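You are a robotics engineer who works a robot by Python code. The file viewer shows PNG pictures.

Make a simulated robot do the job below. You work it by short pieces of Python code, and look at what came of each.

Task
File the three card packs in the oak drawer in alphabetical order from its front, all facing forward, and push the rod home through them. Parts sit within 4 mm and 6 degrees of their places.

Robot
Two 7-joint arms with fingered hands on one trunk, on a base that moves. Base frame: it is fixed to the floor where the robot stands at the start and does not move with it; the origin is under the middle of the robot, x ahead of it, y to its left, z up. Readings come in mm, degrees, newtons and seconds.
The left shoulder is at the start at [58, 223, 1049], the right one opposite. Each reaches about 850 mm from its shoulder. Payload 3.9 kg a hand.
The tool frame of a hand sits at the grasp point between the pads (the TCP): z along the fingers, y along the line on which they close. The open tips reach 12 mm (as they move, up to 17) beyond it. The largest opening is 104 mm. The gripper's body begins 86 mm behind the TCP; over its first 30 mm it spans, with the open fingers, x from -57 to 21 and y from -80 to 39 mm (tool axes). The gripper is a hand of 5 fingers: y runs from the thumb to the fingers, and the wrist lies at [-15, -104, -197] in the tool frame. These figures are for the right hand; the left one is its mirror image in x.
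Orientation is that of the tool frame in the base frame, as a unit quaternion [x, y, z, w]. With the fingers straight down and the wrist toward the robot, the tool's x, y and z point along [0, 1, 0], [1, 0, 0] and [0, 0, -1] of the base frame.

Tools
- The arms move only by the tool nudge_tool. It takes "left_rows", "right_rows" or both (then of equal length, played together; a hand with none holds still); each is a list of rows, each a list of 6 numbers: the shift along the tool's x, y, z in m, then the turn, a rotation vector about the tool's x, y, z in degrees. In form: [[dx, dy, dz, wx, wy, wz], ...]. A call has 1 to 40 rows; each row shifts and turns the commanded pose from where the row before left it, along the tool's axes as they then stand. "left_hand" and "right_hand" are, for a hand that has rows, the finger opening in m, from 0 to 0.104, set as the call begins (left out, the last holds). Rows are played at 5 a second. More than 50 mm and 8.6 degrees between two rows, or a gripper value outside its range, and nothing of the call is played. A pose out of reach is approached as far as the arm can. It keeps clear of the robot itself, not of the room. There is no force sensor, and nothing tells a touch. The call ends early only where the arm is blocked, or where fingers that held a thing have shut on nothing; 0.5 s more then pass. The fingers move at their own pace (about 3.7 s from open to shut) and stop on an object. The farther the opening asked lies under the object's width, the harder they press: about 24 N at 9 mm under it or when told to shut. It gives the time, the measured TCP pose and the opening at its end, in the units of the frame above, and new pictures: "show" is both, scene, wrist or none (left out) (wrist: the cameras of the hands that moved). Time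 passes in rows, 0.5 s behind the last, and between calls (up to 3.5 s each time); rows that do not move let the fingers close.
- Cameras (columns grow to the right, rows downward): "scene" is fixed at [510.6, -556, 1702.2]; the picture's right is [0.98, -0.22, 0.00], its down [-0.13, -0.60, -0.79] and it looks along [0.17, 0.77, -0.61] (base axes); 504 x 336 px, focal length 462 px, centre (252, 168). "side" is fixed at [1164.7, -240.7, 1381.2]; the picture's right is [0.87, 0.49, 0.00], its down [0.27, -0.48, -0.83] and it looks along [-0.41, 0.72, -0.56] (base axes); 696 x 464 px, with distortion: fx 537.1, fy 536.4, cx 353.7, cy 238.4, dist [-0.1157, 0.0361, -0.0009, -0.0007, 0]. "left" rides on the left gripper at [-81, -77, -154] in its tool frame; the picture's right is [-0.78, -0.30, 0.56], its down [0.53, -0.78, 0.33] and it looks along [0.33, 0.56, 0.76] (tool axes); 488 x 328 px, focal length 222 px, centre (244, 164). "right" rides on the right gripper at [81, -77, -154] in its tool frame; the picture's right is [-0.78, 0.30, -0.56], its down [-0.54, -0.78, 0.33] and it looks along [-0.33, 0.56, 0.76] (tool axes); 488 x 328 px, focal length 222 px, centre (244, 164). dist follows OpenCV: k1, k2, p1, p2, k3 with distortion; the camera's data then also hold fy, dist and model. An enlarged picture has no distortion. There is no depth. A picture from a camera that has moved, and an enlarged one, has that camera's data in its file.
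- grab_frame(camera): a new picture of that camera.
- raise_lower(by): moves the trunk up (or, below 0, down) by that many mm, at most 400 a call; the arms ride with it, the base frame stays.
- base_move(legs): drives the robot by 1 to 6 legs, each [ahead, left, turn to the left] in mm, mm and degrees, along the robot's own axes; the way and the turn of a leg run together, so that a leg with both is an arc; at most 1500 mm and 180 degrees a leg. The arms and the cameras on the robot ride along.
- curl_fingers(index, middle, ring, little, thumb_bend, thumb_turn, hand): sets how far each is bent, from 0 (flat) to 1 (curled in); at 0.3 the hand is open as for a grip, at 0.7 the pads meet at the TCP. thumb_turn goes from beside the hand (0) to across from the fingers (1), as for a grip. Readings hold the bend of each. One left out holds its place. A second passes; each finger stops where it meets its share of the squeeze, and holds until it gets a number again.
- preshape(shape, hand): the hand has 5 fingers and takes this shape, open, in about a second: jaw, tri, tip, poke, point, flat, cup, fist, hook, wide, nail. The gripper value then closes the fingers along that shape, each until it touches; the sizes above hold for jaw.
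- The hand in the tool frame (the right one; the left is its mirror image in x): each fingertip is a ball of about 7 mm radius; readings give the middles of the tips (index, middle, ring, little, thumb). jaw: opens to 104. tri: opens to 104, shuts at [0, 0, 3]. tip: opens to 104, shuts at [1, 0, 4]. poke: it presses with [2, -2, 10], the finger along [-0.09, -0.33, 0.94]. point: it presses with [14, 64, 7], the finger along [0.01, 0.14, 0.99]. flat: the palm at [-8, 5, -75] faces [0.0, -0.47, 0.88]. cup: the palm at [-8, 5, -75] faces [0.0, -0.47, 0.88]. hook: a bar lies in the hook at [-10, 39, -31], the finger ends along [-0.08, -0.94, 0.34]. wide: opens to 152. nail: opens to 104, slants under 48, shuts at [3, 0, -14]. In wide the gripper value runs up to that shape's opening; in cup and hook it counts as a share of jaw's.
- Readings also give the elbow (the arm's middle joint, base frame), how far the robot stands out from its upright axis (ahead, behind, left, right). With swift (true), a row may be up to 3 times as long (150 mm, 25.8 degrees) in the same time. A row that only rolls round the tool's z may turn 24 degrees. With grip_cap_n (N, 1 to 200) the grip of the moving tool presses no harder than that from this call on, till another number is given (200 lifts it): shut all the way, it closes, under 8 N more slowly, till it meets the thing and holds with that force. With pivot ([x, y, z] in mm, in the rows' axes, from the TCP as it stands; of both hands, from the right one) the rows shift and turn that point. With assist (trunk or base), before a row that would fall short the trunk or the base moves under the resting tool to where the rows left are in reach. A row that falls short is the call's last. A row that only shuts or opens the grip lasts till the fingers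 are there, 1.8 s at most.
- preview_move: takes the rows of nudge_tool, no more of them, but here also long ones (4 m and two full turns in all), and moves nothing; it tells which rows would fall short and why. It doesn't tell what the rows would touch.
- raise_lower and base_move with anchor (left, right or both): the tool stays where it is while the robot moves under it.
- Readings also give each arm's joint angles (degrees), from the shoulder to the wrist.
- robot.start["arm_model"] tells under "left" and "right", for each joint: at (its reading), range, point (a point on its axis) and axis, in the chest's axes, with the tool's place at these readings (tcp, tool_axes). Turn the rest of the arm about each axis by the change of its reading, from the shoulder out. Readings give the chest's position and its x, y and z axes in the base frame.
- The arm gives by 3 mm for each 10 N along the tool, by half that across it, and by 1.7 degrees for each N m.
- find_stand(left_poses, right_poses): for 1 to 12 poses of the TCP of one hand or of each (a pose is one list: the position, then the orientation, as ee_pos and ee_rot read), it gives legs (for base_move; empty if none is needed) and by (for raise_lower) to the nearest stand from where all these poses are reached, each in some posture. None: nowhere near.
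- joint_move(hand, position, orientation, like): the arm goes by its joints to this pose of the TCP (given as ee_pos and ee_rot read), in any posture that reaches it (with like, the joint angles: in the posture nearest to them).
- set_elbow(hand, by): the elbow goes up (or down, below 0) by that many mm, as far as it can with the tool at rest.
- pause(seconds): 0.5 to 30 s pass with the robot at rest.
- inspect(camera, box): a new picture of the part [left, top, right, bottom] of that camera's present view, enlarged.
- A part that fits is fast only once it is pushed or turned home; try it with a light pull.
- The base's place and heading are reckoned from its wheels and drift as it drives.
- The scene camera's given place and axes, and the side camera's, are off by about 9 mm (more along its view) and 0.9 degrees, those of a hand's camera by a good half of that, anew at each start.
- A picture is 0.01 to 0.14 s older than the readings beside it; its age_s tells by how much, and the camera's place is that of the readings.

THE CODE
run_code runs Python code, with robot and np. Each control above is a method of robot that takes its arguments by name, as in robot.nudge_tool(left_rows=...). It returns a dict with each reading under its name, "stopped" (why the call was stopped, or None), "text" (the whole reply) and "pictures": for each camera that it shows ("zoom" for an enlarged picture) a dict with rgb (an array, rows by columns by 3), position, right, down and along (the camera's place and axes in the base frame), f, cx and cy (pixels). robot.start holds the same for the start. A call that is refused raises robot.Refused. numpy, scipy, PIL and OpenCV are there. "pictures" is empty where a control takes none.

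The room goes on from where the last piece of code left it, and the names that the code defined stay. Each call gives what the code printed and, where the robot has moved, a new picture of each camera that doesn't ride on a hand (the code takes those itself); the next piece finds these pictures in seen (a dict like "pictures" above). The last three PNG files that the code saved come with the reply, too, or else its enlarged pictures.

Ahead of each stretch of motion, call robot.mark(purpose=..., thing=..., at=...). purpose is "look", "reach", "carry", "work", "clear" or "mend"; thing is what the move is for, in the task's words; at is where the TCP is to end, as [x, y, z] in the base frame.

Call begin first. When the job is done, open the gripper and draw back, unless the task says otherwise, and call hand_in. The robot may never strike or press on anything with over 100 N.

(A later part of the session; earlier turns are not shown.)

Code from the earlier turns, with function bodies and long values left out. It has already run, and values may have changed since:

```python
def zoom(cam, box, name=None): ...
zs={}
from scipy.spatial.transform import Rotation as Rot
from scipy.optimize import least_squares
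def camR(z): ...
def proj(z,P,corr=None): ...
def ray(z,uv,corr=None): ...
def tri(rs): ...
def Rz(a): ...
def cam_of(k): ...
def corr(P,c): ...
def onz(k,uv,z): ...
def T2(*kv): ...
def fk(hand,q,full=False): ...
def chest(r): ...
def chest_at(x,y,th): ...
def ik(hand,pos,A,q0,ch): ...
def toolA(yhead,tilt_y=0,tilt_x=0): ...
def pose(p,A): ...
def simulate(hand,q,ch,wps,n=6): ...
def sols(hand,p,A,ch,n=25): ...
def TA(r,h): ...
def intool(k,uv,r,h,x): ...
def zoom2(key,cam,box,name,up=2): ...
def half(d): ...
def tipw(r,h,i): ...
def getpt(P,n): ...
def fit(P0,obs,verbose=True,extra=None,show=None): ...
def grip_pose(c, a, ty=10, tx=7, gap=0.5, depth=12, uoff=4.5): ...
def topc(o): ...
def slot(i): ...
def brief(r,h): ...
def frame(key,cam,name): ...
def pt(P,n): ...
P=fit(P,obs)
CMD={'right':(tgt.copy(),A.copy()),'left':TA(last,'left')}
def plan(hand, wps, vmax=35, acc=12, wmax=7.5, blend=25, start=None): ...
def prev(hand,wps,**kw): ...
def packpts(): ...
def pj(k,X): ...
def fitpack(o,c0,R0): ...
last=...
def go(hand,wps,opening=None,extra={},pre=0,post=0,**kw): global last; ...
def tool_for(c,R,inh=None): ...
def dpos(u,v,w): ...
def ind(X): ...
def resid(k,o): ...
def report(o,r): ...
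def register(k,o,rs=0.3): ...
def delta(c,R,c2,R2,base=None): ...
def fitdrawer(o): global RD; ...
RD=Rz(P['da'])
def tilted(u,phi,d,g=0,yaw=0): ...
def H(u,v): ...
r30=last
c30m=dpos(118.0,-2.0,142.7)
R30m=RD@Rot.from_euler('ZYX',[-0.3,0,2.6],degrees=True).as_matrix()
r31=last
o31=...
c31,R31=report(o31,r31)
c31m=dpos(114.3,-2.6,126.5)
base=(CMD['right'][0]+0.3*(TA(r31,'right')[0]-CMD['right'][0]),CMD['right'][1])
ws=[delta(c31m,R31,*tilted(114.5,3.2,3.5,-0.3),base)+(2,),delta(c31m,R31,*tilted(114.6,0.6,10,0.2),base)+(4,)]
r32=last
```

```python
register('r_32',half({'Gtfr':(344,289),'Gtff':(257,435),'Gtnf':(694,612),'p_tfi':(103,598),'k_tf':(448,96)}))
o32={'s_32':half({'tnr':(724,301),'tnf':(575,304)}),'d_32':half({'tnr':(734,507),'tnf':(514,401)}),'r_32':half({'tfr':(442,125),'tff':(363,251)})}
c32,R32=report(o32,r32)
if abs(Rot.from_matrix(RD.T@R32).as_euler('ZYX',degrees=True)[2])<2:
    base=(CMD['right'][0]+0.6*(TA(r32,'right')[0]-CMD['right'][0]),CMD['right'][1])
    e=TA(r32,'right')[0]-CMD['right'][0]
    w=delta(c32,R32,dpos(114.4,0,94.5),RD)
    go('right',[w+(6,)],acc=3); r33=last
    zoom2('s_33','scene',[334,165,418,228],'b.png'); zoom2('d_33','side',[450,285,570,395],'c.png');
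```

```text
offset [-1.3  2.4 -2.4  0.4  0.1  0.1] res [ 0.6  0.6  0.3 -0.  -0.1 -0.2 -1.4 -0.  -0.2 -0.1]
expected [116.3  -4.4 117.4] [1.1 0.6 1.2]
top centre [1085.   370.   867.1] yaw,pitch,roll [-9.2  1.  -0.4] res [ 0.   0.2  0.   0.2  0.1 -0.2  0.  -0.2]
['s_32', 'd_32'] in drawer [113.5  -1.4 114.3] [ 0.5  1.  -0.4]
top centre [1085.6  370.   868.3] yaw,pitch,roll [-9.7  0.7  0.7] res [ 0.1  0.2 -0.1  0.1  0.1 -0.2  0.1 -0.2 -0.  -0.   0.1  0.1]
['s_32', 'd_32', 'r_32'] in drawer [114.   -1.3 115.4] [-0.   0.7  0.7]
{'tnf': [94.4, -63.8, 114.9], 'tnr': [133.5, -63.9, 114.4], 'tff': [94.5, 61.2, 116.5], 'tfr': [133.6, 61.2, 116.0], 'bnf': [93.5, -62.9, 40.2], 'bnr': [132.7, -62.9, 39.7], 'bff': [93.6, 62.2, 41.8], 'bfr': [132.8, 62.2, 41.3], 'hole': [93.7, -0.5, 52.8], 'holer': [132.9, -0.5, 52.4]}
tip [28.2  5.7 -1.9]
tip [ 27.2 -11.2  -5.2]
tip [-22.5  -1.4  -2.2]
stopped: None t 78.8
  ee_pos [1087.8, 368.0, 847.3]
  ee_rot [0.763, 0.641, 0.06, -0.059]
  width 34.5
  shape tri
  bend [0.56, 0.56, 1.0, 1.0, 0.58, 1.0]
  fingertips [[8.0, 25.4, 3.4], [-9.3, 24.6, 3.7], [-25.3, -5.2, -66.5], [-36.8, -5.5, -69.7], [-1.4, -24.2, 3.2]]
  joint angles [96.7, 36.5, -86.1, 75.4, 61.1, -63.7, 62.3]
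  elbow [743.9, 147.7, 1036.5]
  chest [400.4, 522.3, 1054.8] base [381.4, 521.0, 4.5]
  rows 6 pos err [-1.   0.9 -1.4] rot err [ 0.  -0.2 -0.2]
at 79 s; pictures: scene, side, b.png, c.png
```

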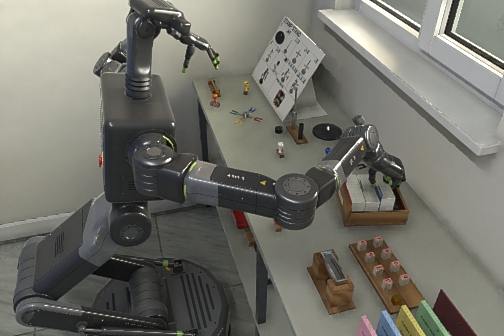

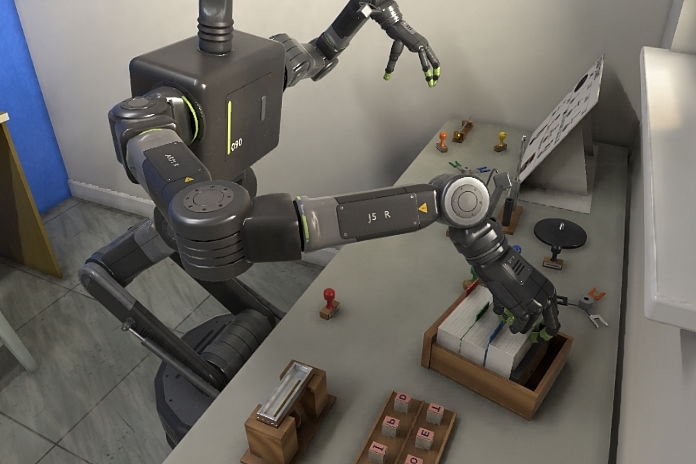

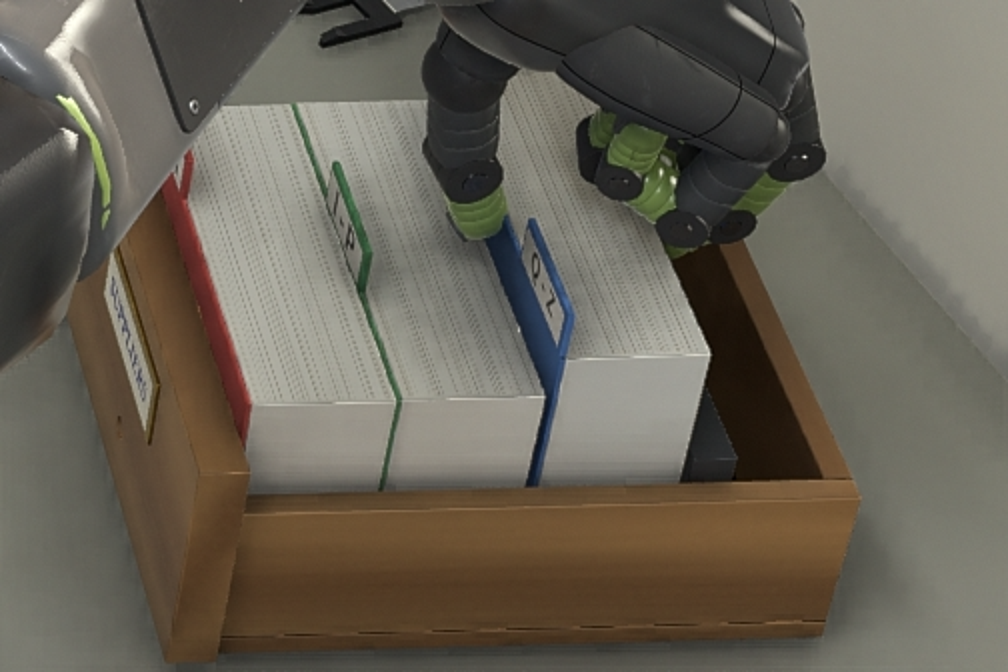

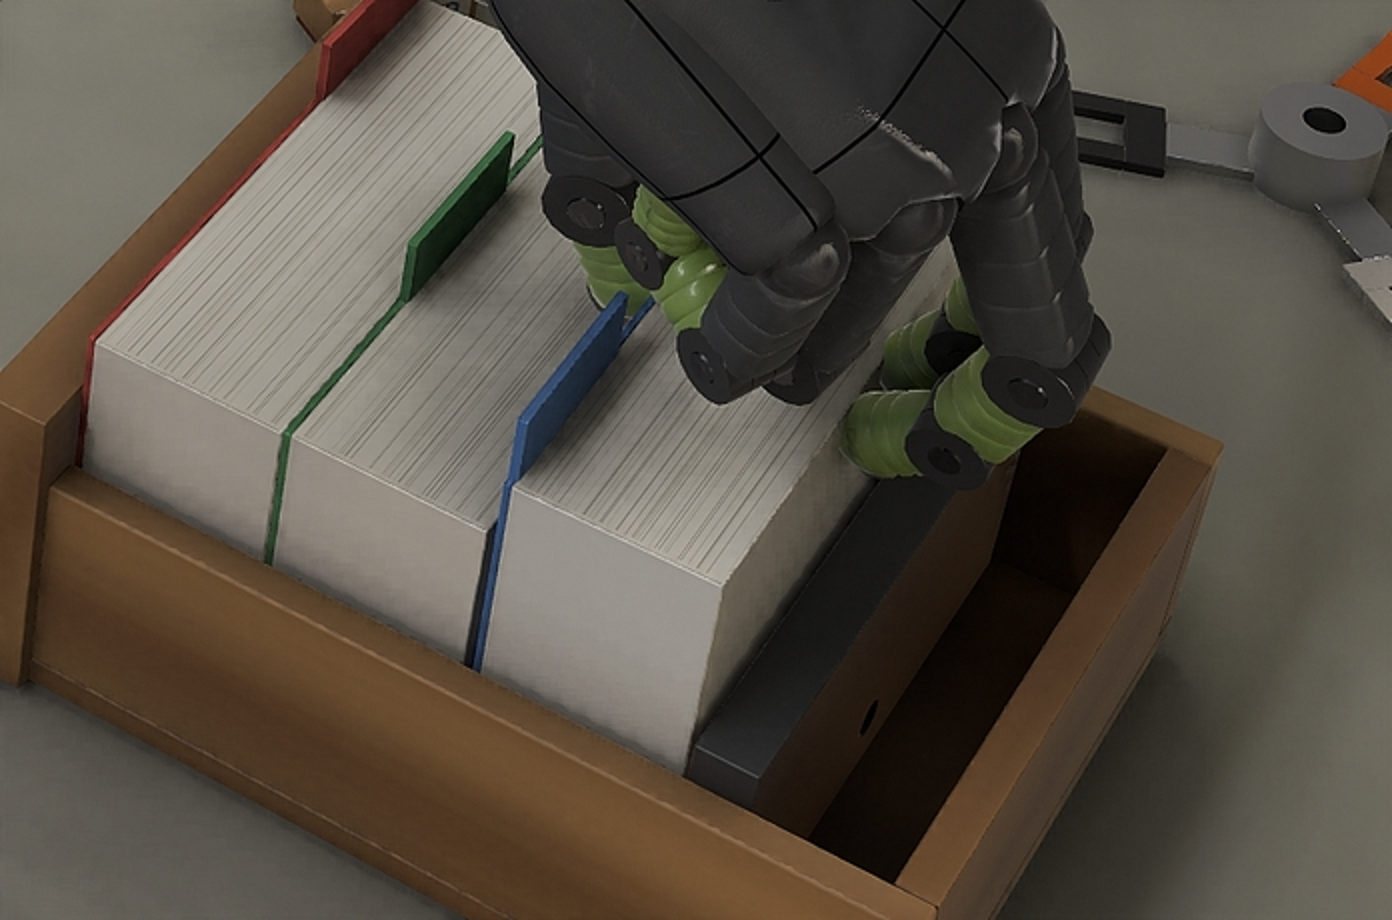

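```python
p,A_=CMD['right']
robot.mark(purpose='clear',thing='card pack Q-Z',at=[700,150,950])
go('right',[(p+RD@[-0.3,0,-0.5],A_,2)],opening=0.054,post=1); r34=last
zoom2('r_34','right',[90,108,300,328],'a.png'); zoom2('s_34','scene',[334,165,418,228],'b.png'); zoom2('d_34','side',[450,285,570,395],'c.png');
```

```text
stopped: None t 80.4
  ee_pos [1087.8, 368.0, 846.8]
  ee_rot [0.763, 0.641, 0.06, -0.06]
  width 53.4
  shape tri
  bend [0.49, 0.49, 0.95, 0.96, 0.5, 1.0]
  fingertips [[9.0, 34.0, 3.9], [-9.2, 33.8, 4.0], [-25.9, -7.0, -55.3], [-35.9, -7.7, -62.9], [-0.3, -34.8, 3.2]]
  joint angles [96.7, 36.5, -86.0, 75.3, 61.1, -63.6, 62.3]
  elbow [744.0, 144.5, 1033.4]
  chest [400.1, 522.4, 1054.8] base [381.4, 521.0, 4.5]
  rows 2 pos err [-0.7  0.8 -1.4] rot err [ 0.1 -0.1 -0.2]
at 80 s; pictures: scene, side, a.png, b.png, c.png
```

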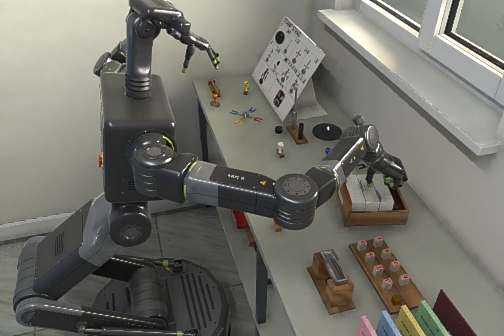

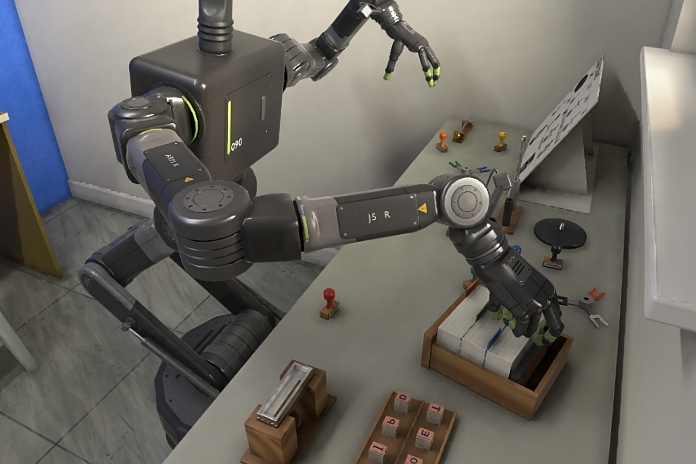

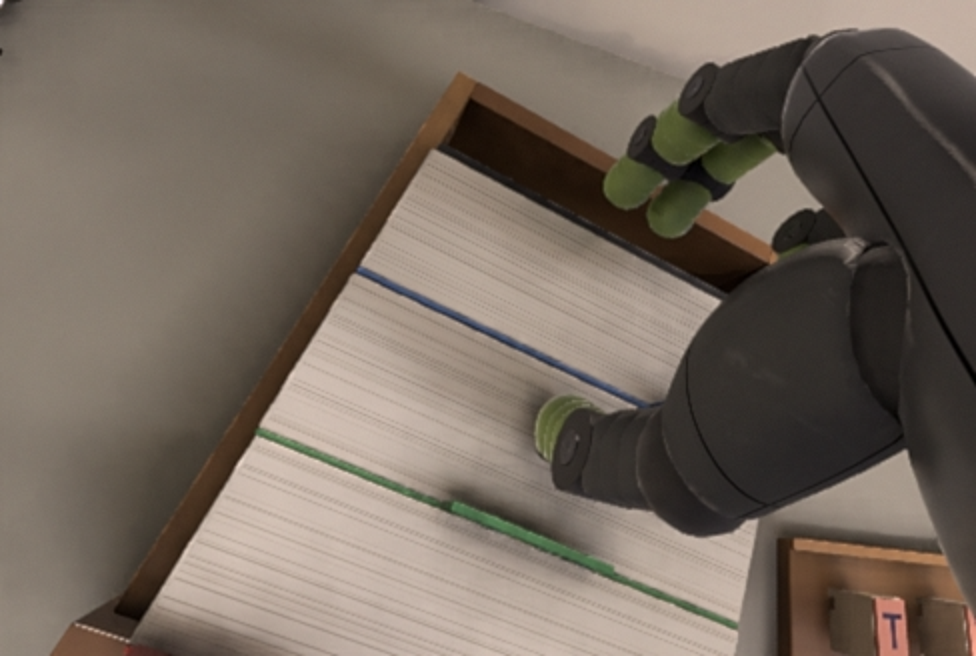

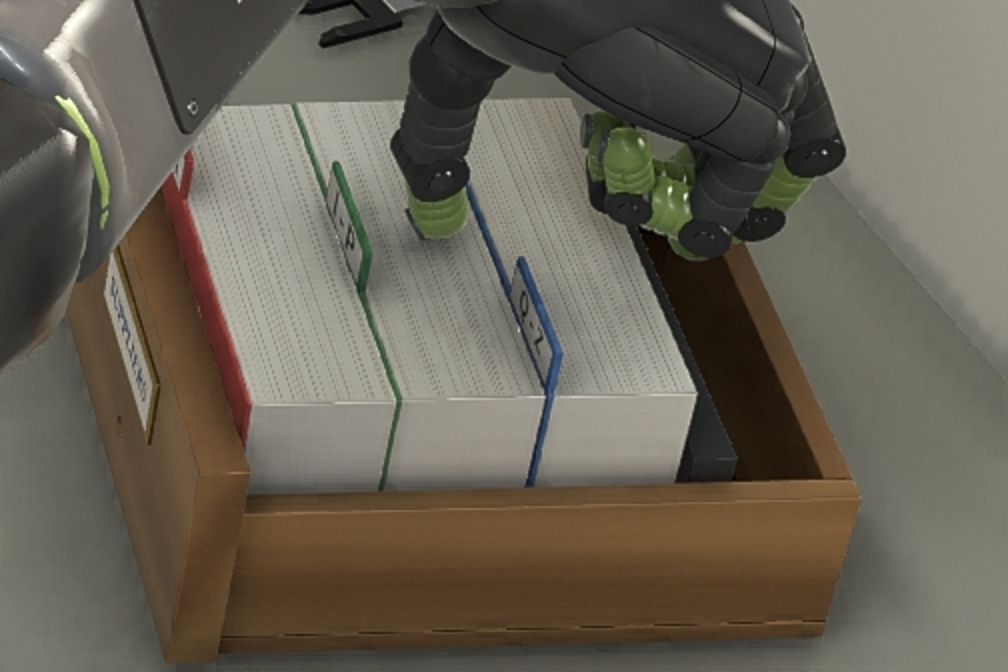

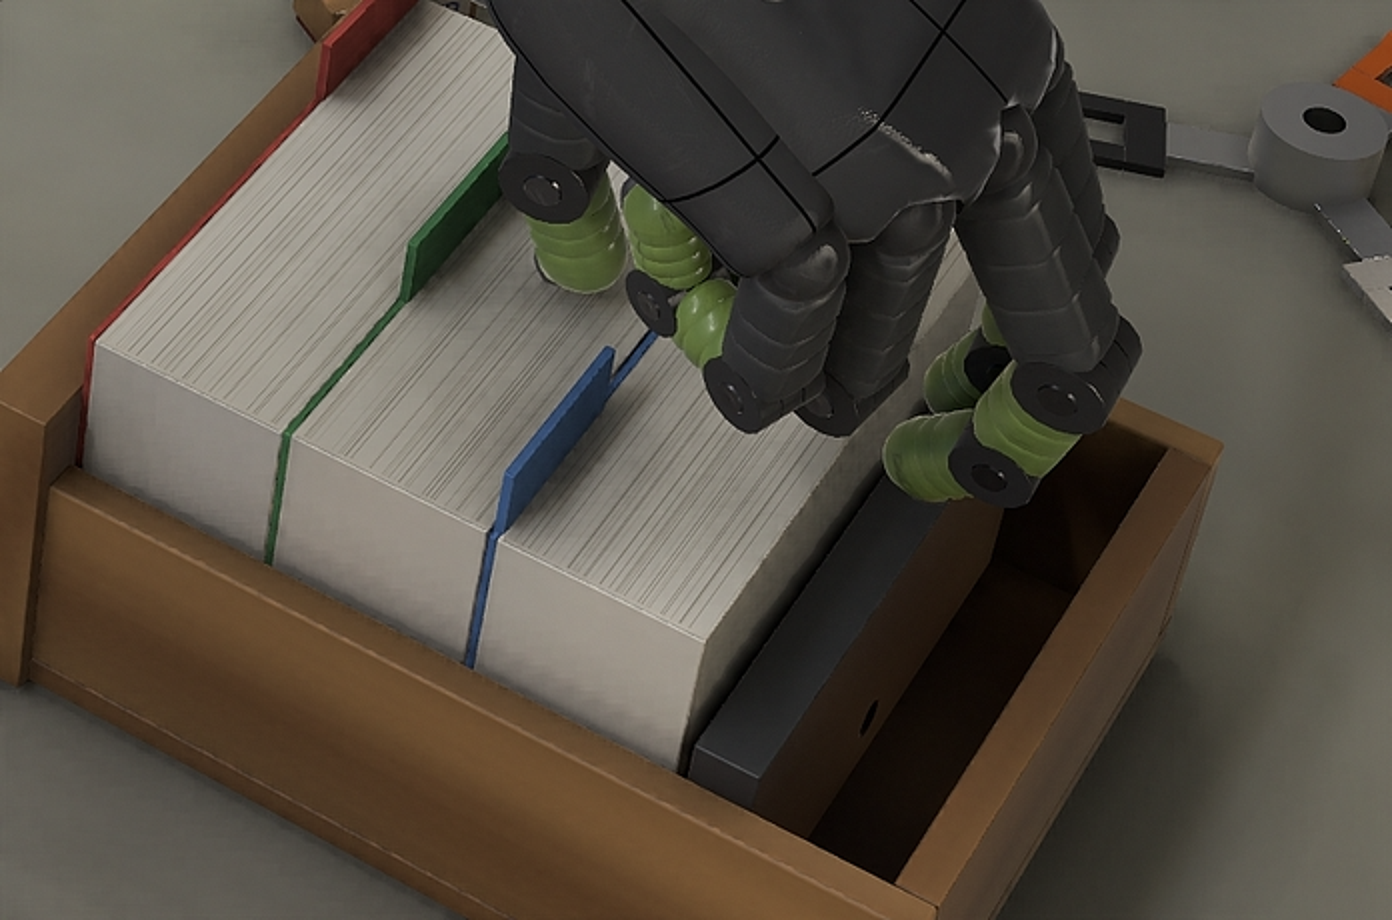

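```python
pairs={'knob':((212,335),(263,253)),'tip':((409,69),(156,33)),'np_rf':((319,282),(284,201)),'np_rn':((308,303),(289,216)),'np_lf':((190,264),(199,208)),'np_ln':((178,281),(202,224)),'fp_rf':((419,142),(226,83)),'fp_rn':((412,163),(230,98)),'fp_lf':((294,125),(143,91)),'fp_ln':((286,143),(147,106)),'base_nr':((279,404),(299,285))}
Q={}
for n,(a,b) in pairs.items():
    Q[n],e=T2(('d_rod2',a),('s_rod2',b))
ax=Q['tip']-Q['knob']; rh=np.degrees(np.arctan2(ax[1],ax[0])); print(np.linalg.norm(ax),rh)
for n in Q: print(n,Q[n],(Q[n]-Q['knob'])@Rz(rh))
print('shaft dia',20/6625*np.linalg.norm(Q['tip']-zs['d_rod2']['position']),'knob dia',70/6625*np.linalg.norm(Q['knob']-zs['d_rod2']['position']))
CMD['left']=TA(last,'left'); print(CMD['left'][0])
gr=Q['knob']+Rz(rh)@[55,0,4]; Ar=toolA(rh-90)
Ai=toolA(P['da']-90)
wl=[(gr+[-10,-25,110],Ar),(gr,Ar),(gr+[0,-30,100],Ar),(np.array([800,800,880]),toolA(-50)),(dpos(-165,0,90),Ai),(dpos(-165,0,22),Ai),(dpos(-62,0,22),Ai)]
prev('left',wl,vmax=48,wmax=8.4,acc=48)
wl2=wl[:3]+[(dpos(-165,0,90),Ai),(dpos(-62,0,22),Ai),(dpos(-110,0,22),toolA(P['da']-90,47)),(dpos(-10,0,22),toolA(P['da']-90,47))]
prev('left',wl2,vmax=90,wmax=20,acc=90)
prev('right',[(CMD['right'][0]+[0,0,50],CMD['right'][1]),([700,150,950],toolA(15,5))]);
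simulate('left',last['left_joint angles'],chest(last),wl)
```

```text
177.96130643216125 94.10455376405916
knob [ 721.  1141.3  776.9] [0. 0. 0.]
tip [ 708.2 1318.9  777. ] [178.   -0.    0.1]
np_rf [ 733.9 1176.1  778.5] [ 33.7 -15.3   1.6]
np_rn [ 734.3 1168.   776.6] [ 25.7 -15.2  -0.3]
np_lf [ 703.6 1174.7  778.7] [34.6 15.   1.8]
np_ln [ 703.4 1167.   777. ] [26.8 15.6  0.1]
fp_rf [ 727.1 1269.1  778.9] [127.  -15.2   2. ]
fp_rn [ 727.6 1263.5  775.6] [121.3 -15.3  -1.3]
fp_lf [ 696.5 1267.6  778.9] [127.6  15.4   2. ]
fp_ln [ 696.9 1260.9  776.5] [120.9  15.5  -0.4]
base_nr [ 734.6 1152.8  757.6] [ 10.4 -14.4 -19.3]
shaft dia 5.233743661821589 knob dia 16.61291752645134
[641.2 973.6 974. ]
30 rows: left hand would fall short: row 24, 25, 26, 27, 28, 29, 30 (row 24: joint 1, 2 at its end (1 is at the shoulder); short by 48.0 mm and 6.0 degrees; another posture of the arm reaches the last pose; with assist the robot looks for a place from which the rows are in reach)
left fingertips at the last pose, as now bent (base frame): [[897.0, 344.0, 774.0], [913.0, 341.0, 773.0], [930.0, 337.0, 777.0], [945.0, 337.0, 796.0], [922.0, 459.0, 774.0]]
20 rows: every row is in reach
left fingertips at the last pose, as now bent (base frame): [[952.0, 335.0, 770.0], [964.0, 332.0, 782.0], [972.0, 329.0, 797.0], [969.0, 333.0, 821.0], [975.0, 450.0, 775.0]]
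18 rows: every row is in reach
right fingertips at the last pose, as now bent (base frame): [[729.0, 167.0, 946.0], [734.0, 151.0, 945.0], [700.0, 120.0, 1002.0], [702.0, 108.0, 1008.0], [665.0, 142.0, 947.0]]
   left [ 707.  1171.2  890.9] [-36.  72.  68.  91.  88. -75. -16.] err 0.0 elbow [ 343. 1058.  987.]
   left [ 717.  1196.2  780.9] [-36.  73.  49.  82.  93. -56. -26.] err 0.0 elbow [ 346. 1058.  982.]
   left [ 717.  1166.2  880.9] [-36.  73.  65.  91.  88. -72. -15.] err 0.0 elbow [ 346. 1059.  988.]
   left [800 800 880] [-46. 107.  56. 119. 107. -49. -16.] err 0.0 elbow [ 495. 1061. 1103.]
   left [810.7 418.  842.8] [-64. 145.  71. 116. 120. -32. -38.] err 134.4 elbow [ 677.  938. 1121.]
   left [810.7 418.  774.8] [-64. 145.  62. 118. 119. -25. -42.] err 153.1 elbow [ 677.  939. 1118.]
   left [912.3 400.8 774.8] [-64. 145.  63. 109. 130. -26. -55.] err 202.7 elbow [ 677.  939. 1118.]
at 80 s; pictures: scene, side
```

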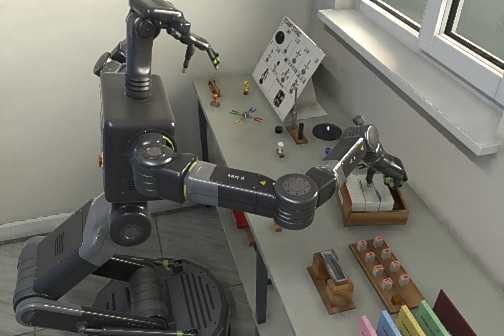

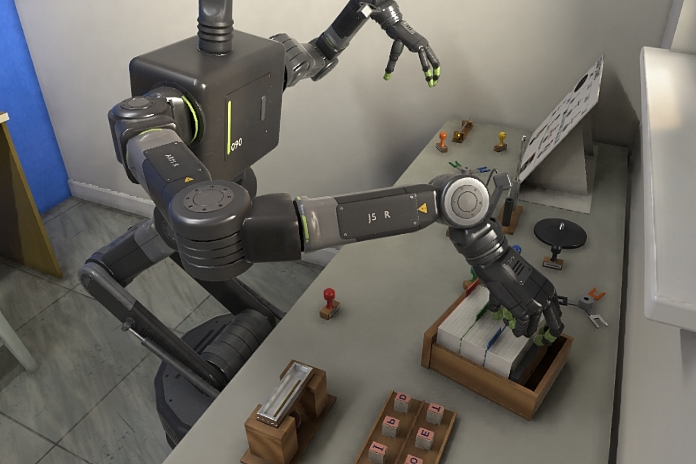

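```python
print('board corner',T2(('l_1',H(588,185)),('d_all',(437,103))))
go('right',[(CMD['right'][0]+[0,0,55],CMD['right'][1],22),([700,150,950],toolA(15,5))],blend=22)
robot.mark(purpose='reach',thing='rod',at=gr.round().tolist())
last=robot.preshape(shape='tri',hand='left')
CMD['left']=TA(last,'left')
go('left',[(gr+[-3,-8,85],Ar),(gr+[0,0,38],Ar,18)],opening=0.032,blend=25); r35=last
frame('l_35','left','a.png'); zs['d_35']=zoom('side',[420,80,510,150],'b.png'); zoom2('s_35','scene',[180,55,250,105],'c.png');
```

```text
board corner (array([939. , 912.5, 781.9]), [20.257044165468375, 20.25704416546828])
stopped: None t 85.1
  ee_pos [699.3, 148.9, 949.8]
  ee_rot [0.61, 0.791, 0.028, -0.035]
  width 53.4
  shape tri
  bend [0.49, 0.49, 0.95, 0.96, 0.5, 1.0]
  fingertips [[9.0, 34.0, 3.9], [-9.2, 33.8, 4.0], [-25.9, -7.0, -55.3], [-35.9, -7.7, -62.9], [-0.3, -34.8, 3.2]]
  joint angles [112.3, 117.2, -75.0, 135.5, 103.0, -75.0, 11.9]
  elbow [348.4, -6.9, 1025.3]
  chest [397.1, 521.1, 1054.4] base [381.4, 521.0, 4.5]
  rows 18 pos err [-0.7 -1.1 -0.2] rot err [ 0.2 -0.1 -0.3]
stopped: None t 89.7
  ee_pos [717.8, 1196.1, 818.8]
  ee_rot [0.681, 0.733, 0.0, 0.001]
  width 32.1
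  shape tri
  bend [0.58, 0.58, 0.95, 0.96, 0.58, 1.0]
  fingertips [[-8.8, 23.2, 3.3], [9.0, 22.1, 3.2], [24.5, -7.3, -55.8], [35.1, -7.4, -62.2], [-0.5, -24.1, 2.8]]
  joint angles [-36.9, 73.2, 56.1, 83.9, 91.2, -62.1, -22.7]
  elbow [351.8, 1059.7, 987.5]
  chest [399.3, 522.4, 1054.3] base [381.4, 521.0, 4.5]
  rows 13 pos err [ 0.8 -0.1 -0.1] rot err [-0.1 -0.1  0.1]
at 90 s; pictures: scene, side, a.png, b.png, c.png
```

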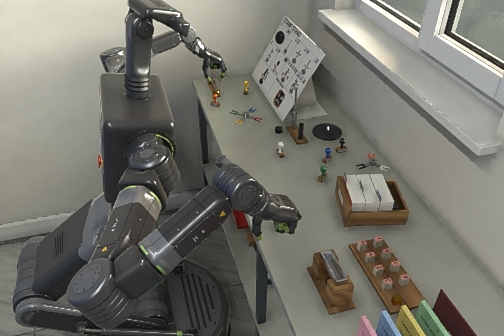

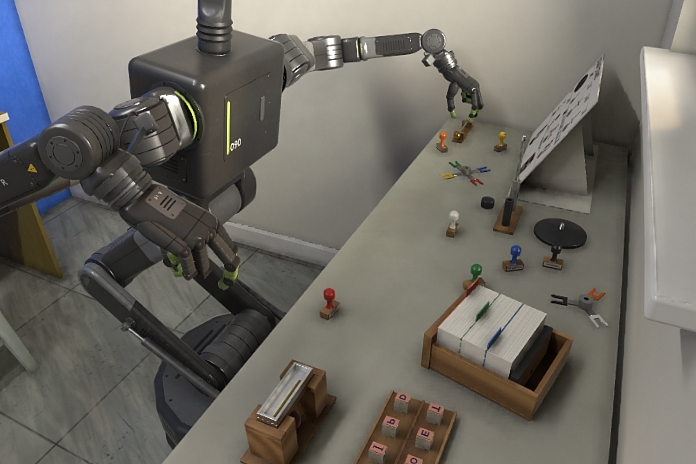

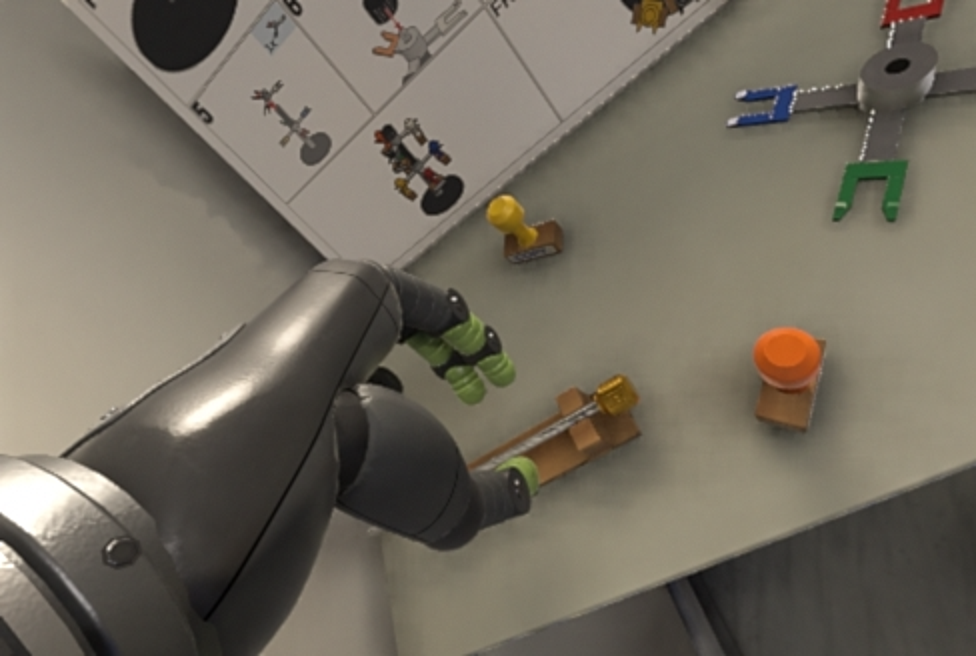

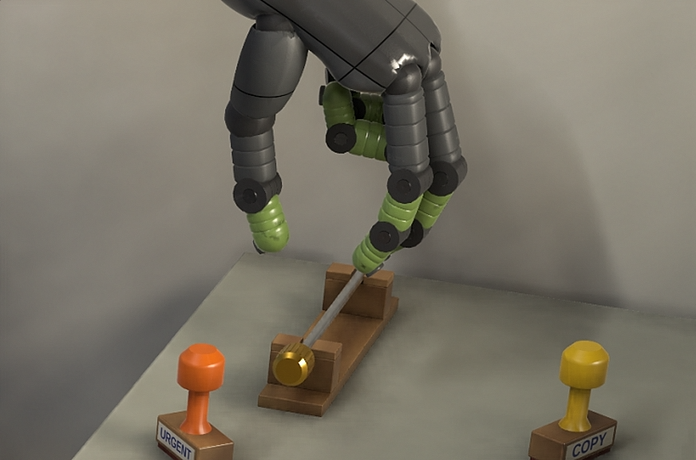

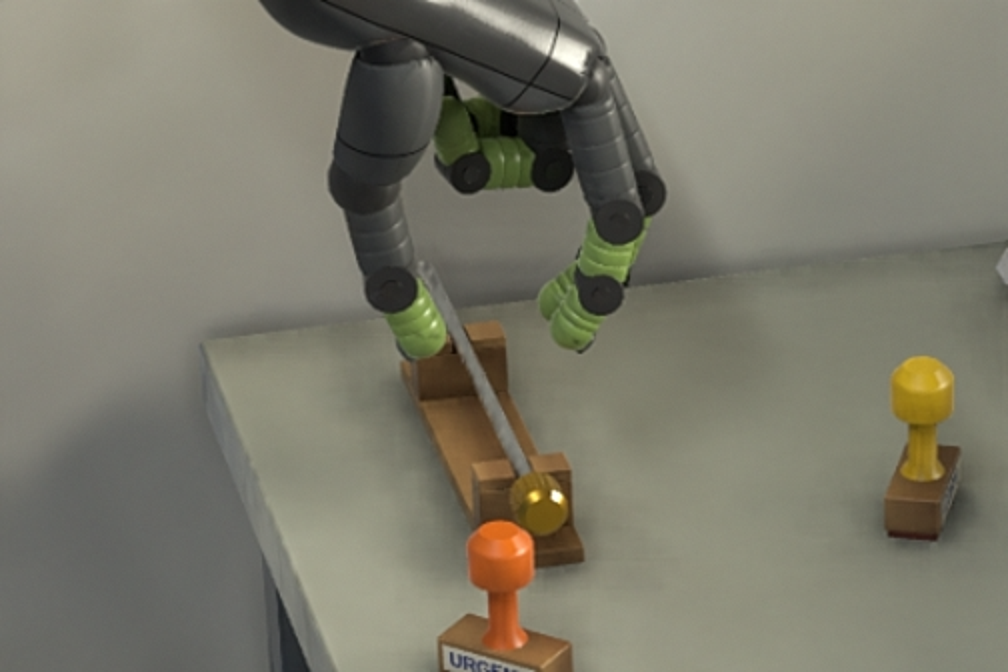

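```python
for n,i,a,b in [('thumb',4,(272,237),H(422,335)),('ind',0,(368,259),H(574,329))]:
    x,e=T2(('d_35',a),('s_35',b)); print(n,x,e,x-tipw(r35,'left',i))
    print('   px',pj('d_35',tipw(r35,'left',i))-a,(pj('s_35',tipw(r35,'left',i))-b))
zoom2('l_35b','left',[210,160,330,255],'a.png'); frame('r_35','right','b.png')
for n in Q: print(n,pj('l_35b',Q[n])*2)
for i in (0,1,4): print(pj('l_35b',tipw(r35,'left',i))*2)
```

```text
thumb [ 692.  1189.2  816.9] [0.05665098822293909, 0.05665098822257455] [-1.8 -4.6  0.9]
   px [[ 6.9 -0.6]] [[ 1.9 -2.4]]
ind [ 738.8 1184.2  816.5] [0.009699910874393453, 0.009699910874378022] [-2.8 -4.8  0.9]
   px [[ 9.3 -0.5]] [[ 3.3 -2.5]]
knob [[805.2 247.2]]
tip [[-105.3  745.9]]
np_rf [[548.9 266.7]]
np_rn [[601. 244.]]
np_lf [[627.7 462. ]]
np_ln [[683.7 443. ]]
fp_rf [[ 83.8 535.9]]
fp_rn [[121.3 523. ]]
fp_lf [[121.5 726.9]]
fp_ln [[163.5 710.6]]
base_nr [[739.2 228.6]]
[[327.4 194.2]]
[[228.5 265.1]]
[[389.9 561.1]]
at 90 s; pictures: a.png, b.png
```

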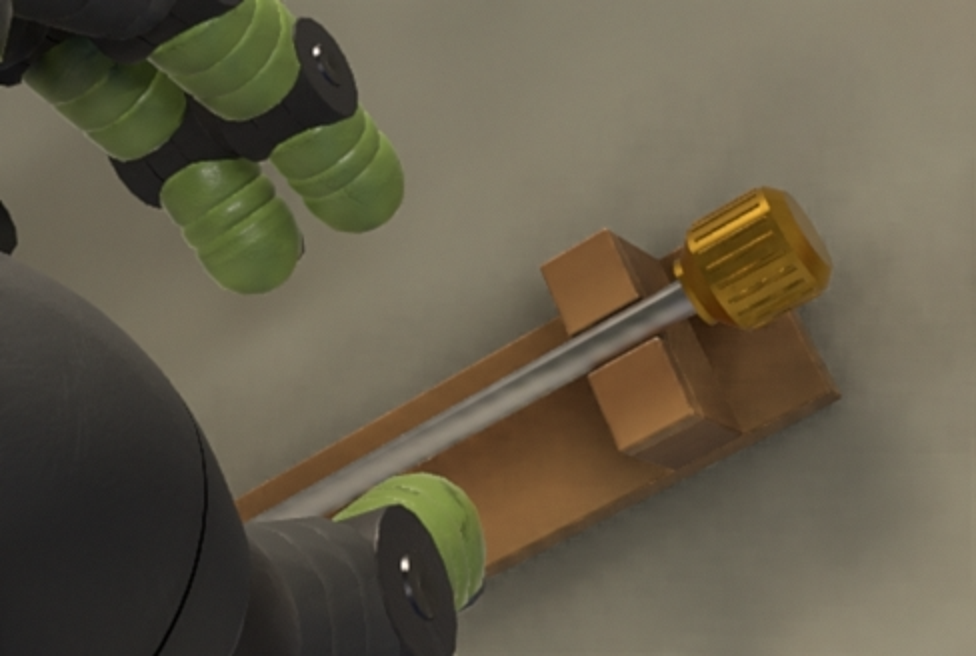

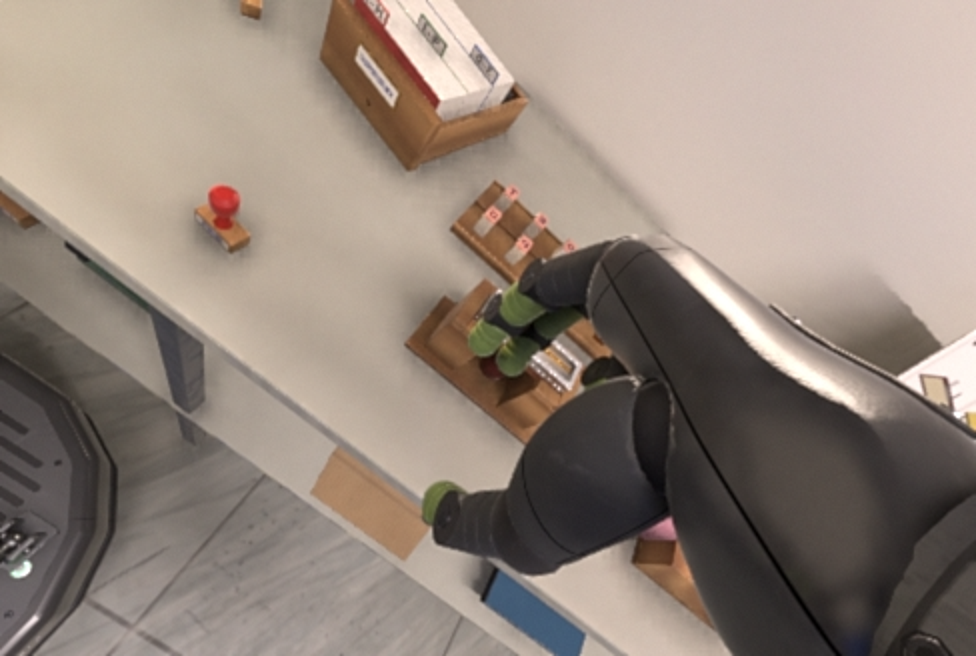

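```python
CR={'knob':(0,0,0),'tip':('L',0,0),'np_rf':('a2',-15,'h'),'np_rn':('a1',-15,'h'),'np_lf':('a2',15,'h'),'np_ln':('a1',15,'h'),'fp_rf':('b2',-15,'h'),'fp_rn':('b1',-15,'h'),'fp_lf':('b2',15,'h'),'fp_ln':('b1',15,'h'),'base_nr':('c',-15,'hb'),'base_nl':('c',15,'hb')}
oc={'d_rod2':{n:a for n,(a,b) in pairs.items()},'s_rod2':{n:b for n,(a,b) in pairs.items()},
'l_35b':half({'np_rf':(541,267),'np_rn':(607,229),'np_lf':(621,452),'np_ln':(696,414),'base_nl':(839,394),0:(355,184),1:(250,245),4:(420,538)}),
'd_35':{4:(272,237),0:(368,259)},'s_35':half({4:(422,335),0:(574,329),1:(560,302)})}
pk=dict(x=721,y=1141.3,z=777,a=94.1,L=178,a1=24,a2=34,b1=118,b2=128,h=1.5,c=10,hb=-19,ox=-2,oy=-4,oz=1,**{f'k{i}':0 for i in range(6)})
def fcr(v,show=False):
    q=dict(zip(pk,v)); r=[]; off=np.array([q['ox'],q['oy'],q['oz']]); dk=np.array([q[f'k{i}'] for i in range(6)])
    for k,o in oc.items():
        X=np.array([tipw(r35,'left',n)+off if isinstance(n,int) else Rz(q['a'])@np.array([q.get(t,t) for t in CR[n]],float)+[q['x'],q['y'],q['z']] for n in o])
        if k[0]=='l': uv=proj(zs[k],X-off,corr(P,'left')+dk)
        else: uv=pj(k,X)
        ppm=zs[k]['f']/((X-zs[k]['position'])@zs[k]['along']); e=(uv-np.array(list(o.values())))/ppm[:,None]
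        if show: print(k,e.round(1).tolist())
        r+=list((e/np.array([0.6 if isinstance(n,int) else 0.3 for n in o])[:,None]).ravel())
    return np.r_[r,dk/[5,5,5,.3,.3,.3]]
s=least_squares(fcr,list(pk.values()),loss='soft_l1'); fcr(s.x,True); C=np.linalg.inv(s.jac.T@s.jac)
q=dict(zip(pk,s.x)); print(', '.join(f'{k}={v:.1f}±{np.sqrt(C[i,i]):.1f}' for i,(k,v) in enumerate(q.items())))
```

```text
d_rod2 [[-0.0, -0.3], [-0.1, 0.5], [-0.2, 0.4], [-0.7, -0.3], [0.4, -0.1], [-0.0, 0.2], [0.1, 0.6], [-1.1, -0.5], [0.9, 0.3], [-0.2, -0.1], [0.0, 0.7]]
s_rod2 [[-0.2, 0.3], [0.0, -0.8], [-0.9, -0.9], [-0.0, -0.8], [-0.5, 0.6], [1.0, 0.3], [-0.7, -0.5], [0.3, -0.9], [0.0, 0.4], [0.9, 0.0], [0.6, -0.2]]
l_35b [[0.0, -0.1], [0.0, -0.2], [0.1, 0.3], [-0.1, 0.3], [-0.3, -0.4], [0.0, -0.7], [0.6, 0.7], [0.0, 0.9]]
d_35 [[-0.0, -0.1], [1.1, 0.0]]
s_35 [[-0.3, -0.2], [0.7, -0.3], [-0.1, 0.4]]
x=720.8±0.2, y=1141.3±1.0, z=776.9±0.5, a=94.0±0.1, L=178.5±1.1, a1=24.5±1.1, a2=36.2±1.1, b1=118.2±1.2, b2=129.7±1.2, h=0.8±0.6, c=9.7±1.2, hb=-19.2±0.8, ox=-2.0±0.3, oy=-3.9±0.9, oz=0.8±0.5, k0=-3.1±1.2, k1=2.7±1.4, k2=1.3±2.2, k3=-0.1±0.3, k4=0.2±0.3, k5=0.1±0.3
at 90 s; pictures: none, as the robot has not moved
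```

```python
for i in range(6): P['left'+str(i)]+=q[f'k{i}']
off=np.array([q['ox'],q['oy'],q['oz']]); K0=np.array([q['x'],q['y'],q['z']]); rh=q['a']; Ar=toolA(rh-90)
gr=K0+Rz(rh)@[56.5,-0.6,3.1-0.4]-off
robot.mark(purpose='reach',thing='rod',at=gr.round().tolist())
go('left',[(gr-[0.4,0,0],Ar,10)],opening=0.016,acc=5); r36=last
for i in (0,1,4): print((tipw(r36,'left',i)+off-K0)@Rz(rh))
zoom2('l_36','left',[205,130,365,255],'a.png'); zs['d_36']=zoom('side',[430,100,497,145],'b.png'); zoom2('s_36','scene',[190,70,240,104],'c.png');
```

```text
stopped: None t 91.2
  ee_pos [719.6, 1200.7, 779.2]
  ee_rot [0.681, 0.733, 0.0, 0.001]
  width 15.1
  shape tri
  bend [0.64, 0.65, 0.95, 0.96, 0.64, 1.0]
  fingertips [[-9.3, 13.3, 3.7], [8.8, 13.7, 3.8], [24.5, -7.3, -55.8], [35.1, -7.4, -62.2], [0.1, -13.0, 1.8]]
  joint angles [-35.7, 73.6, 47.8, 80.8, 93.9, -55.2, -26.1]
  elbow [349.9, 1060.8, 984.2]
  chest [399.4, 522.5, 1054.3] base [381.4, 521.0, 4.5]
  rows 6 pos err [ 0.6 -0.9  0.3] rot err [-0.1 -0.1  0.2]
[ 46.3 -14.1  -0.6]
[ 64.4 -14.4  -0.8]
[55.6 12.3  1.2]
at 91 s; pictures: scene, side, a.png, b.png, c.png
```

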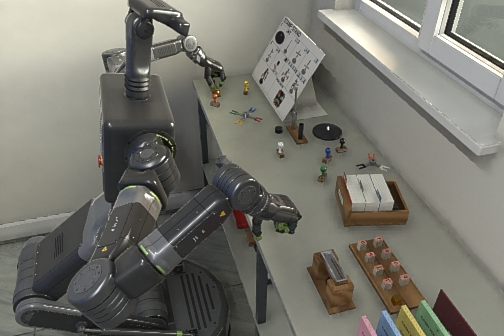

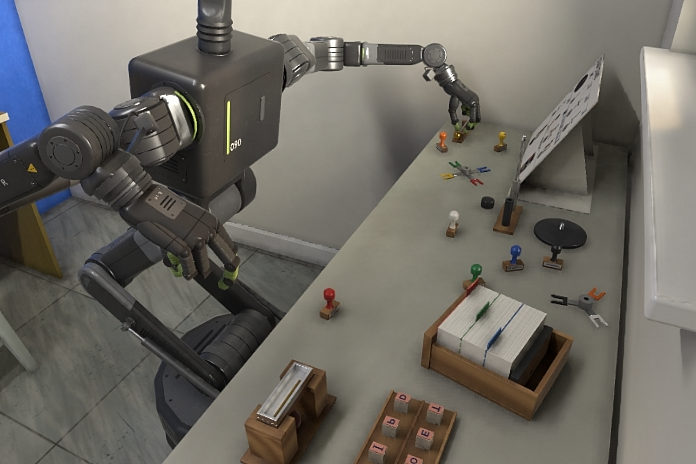

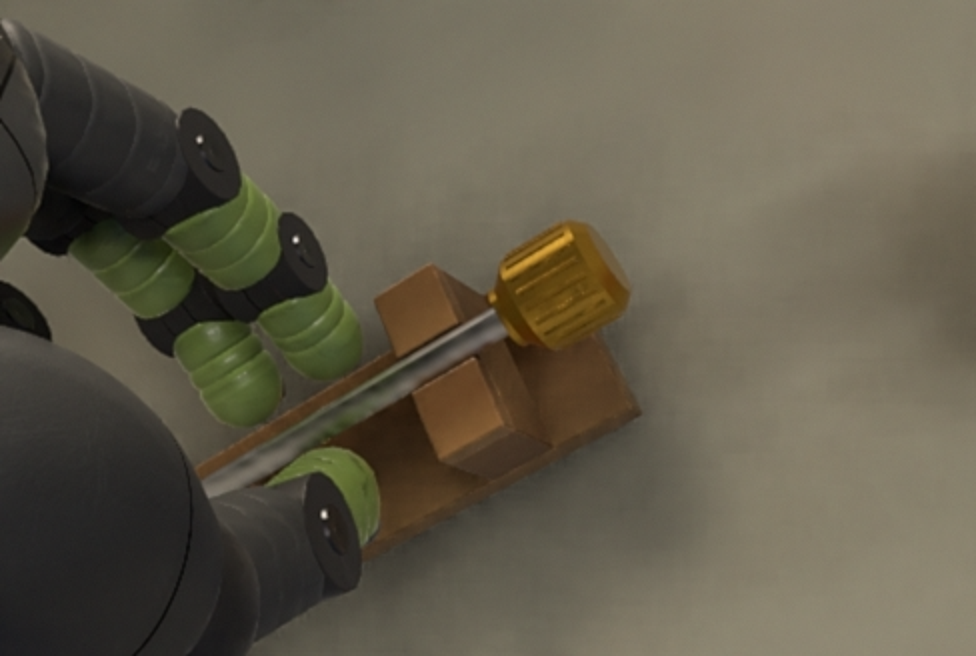

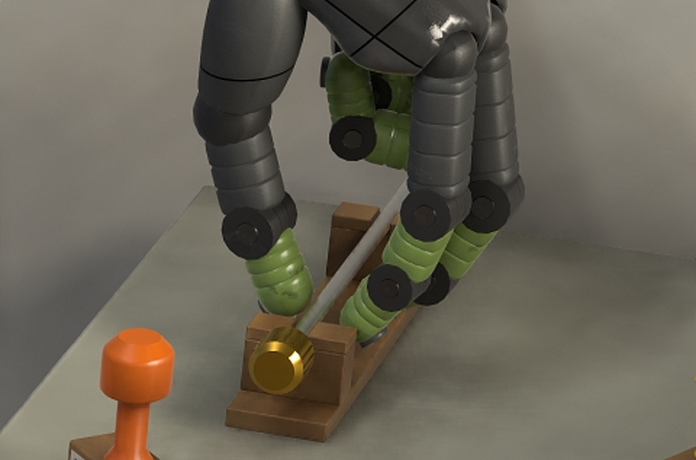

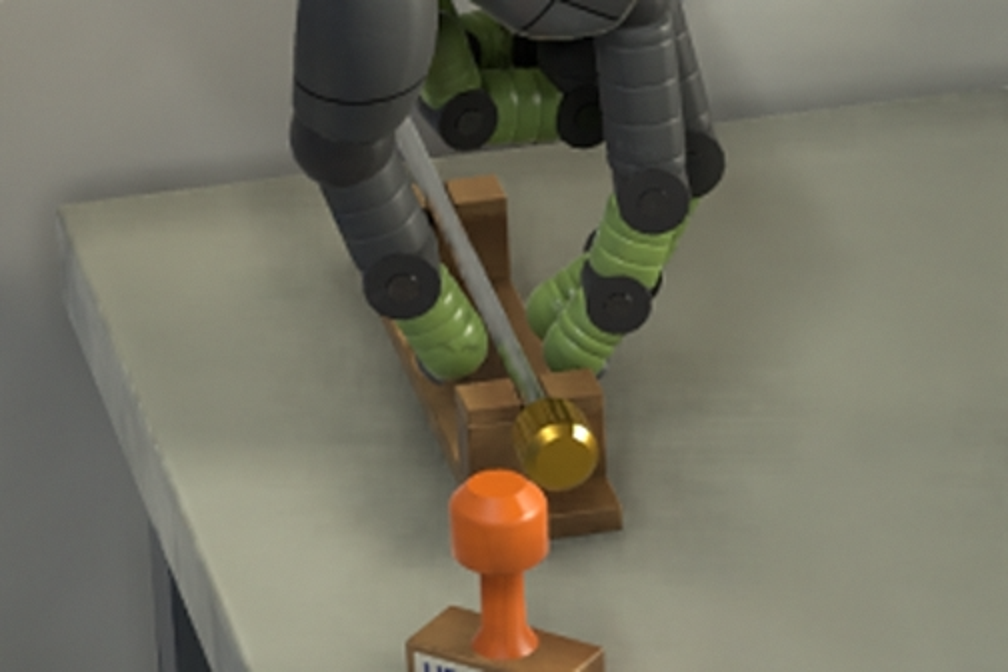

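```python
go('left',[(CMD['left'][0]+[-0.7,0.5,-0.6],Ar,2)],opening=0.0,post=3,extra={'grip_cap_n':16}); r37=last
for i in (0,1,4): print((tipw(r37,'left',i)+off-K0)@Rz(rh))
zoom2('l_37','left',[205,130,365,255],'a.png'); zs['d_37']=zoom('side',[430,100,497,145],'b.png'); zoom2('s_37','scene',[190,70,240,104],'c.png');
```

```text
stopped: None t 92.4
  ee_pos [717.9, 1202.5, 777.5]
  ee_rot [0.681, 0.733, 0.0, 0.001]
  width 3.1
  shape tri
  bend [0.7, 0.7, 0.97, 0.98, 0.68, 1.0]
  fingertips [[-8.5, 5.7, 4.2], [9.4, 6.1, 3.1], [24.9, -7.5, -58.1], [36.4, -8.0, -64.6], [0.4, -6.3, 2.4]]
  joint angles [-35.7, 73.5, 47.7, 80.7, 93.9, -55.2, -26.3]
  elbow [349.4, 1062.1, 983.5]
  chest [399.3, 522.5, 1054.3] base [381.4, 521.0, 4.5]
  rows 4 pos err [-0.4  0.4 -0.8] rot err [-0.1 -0.1  0.2]
[49.  -4.9 -2.8]
[66.9 -5.2 -1.8]
[57.9  7.1 -1.1]
at 92 s; pictures: scene, side, a.png, b.png, c.png
```

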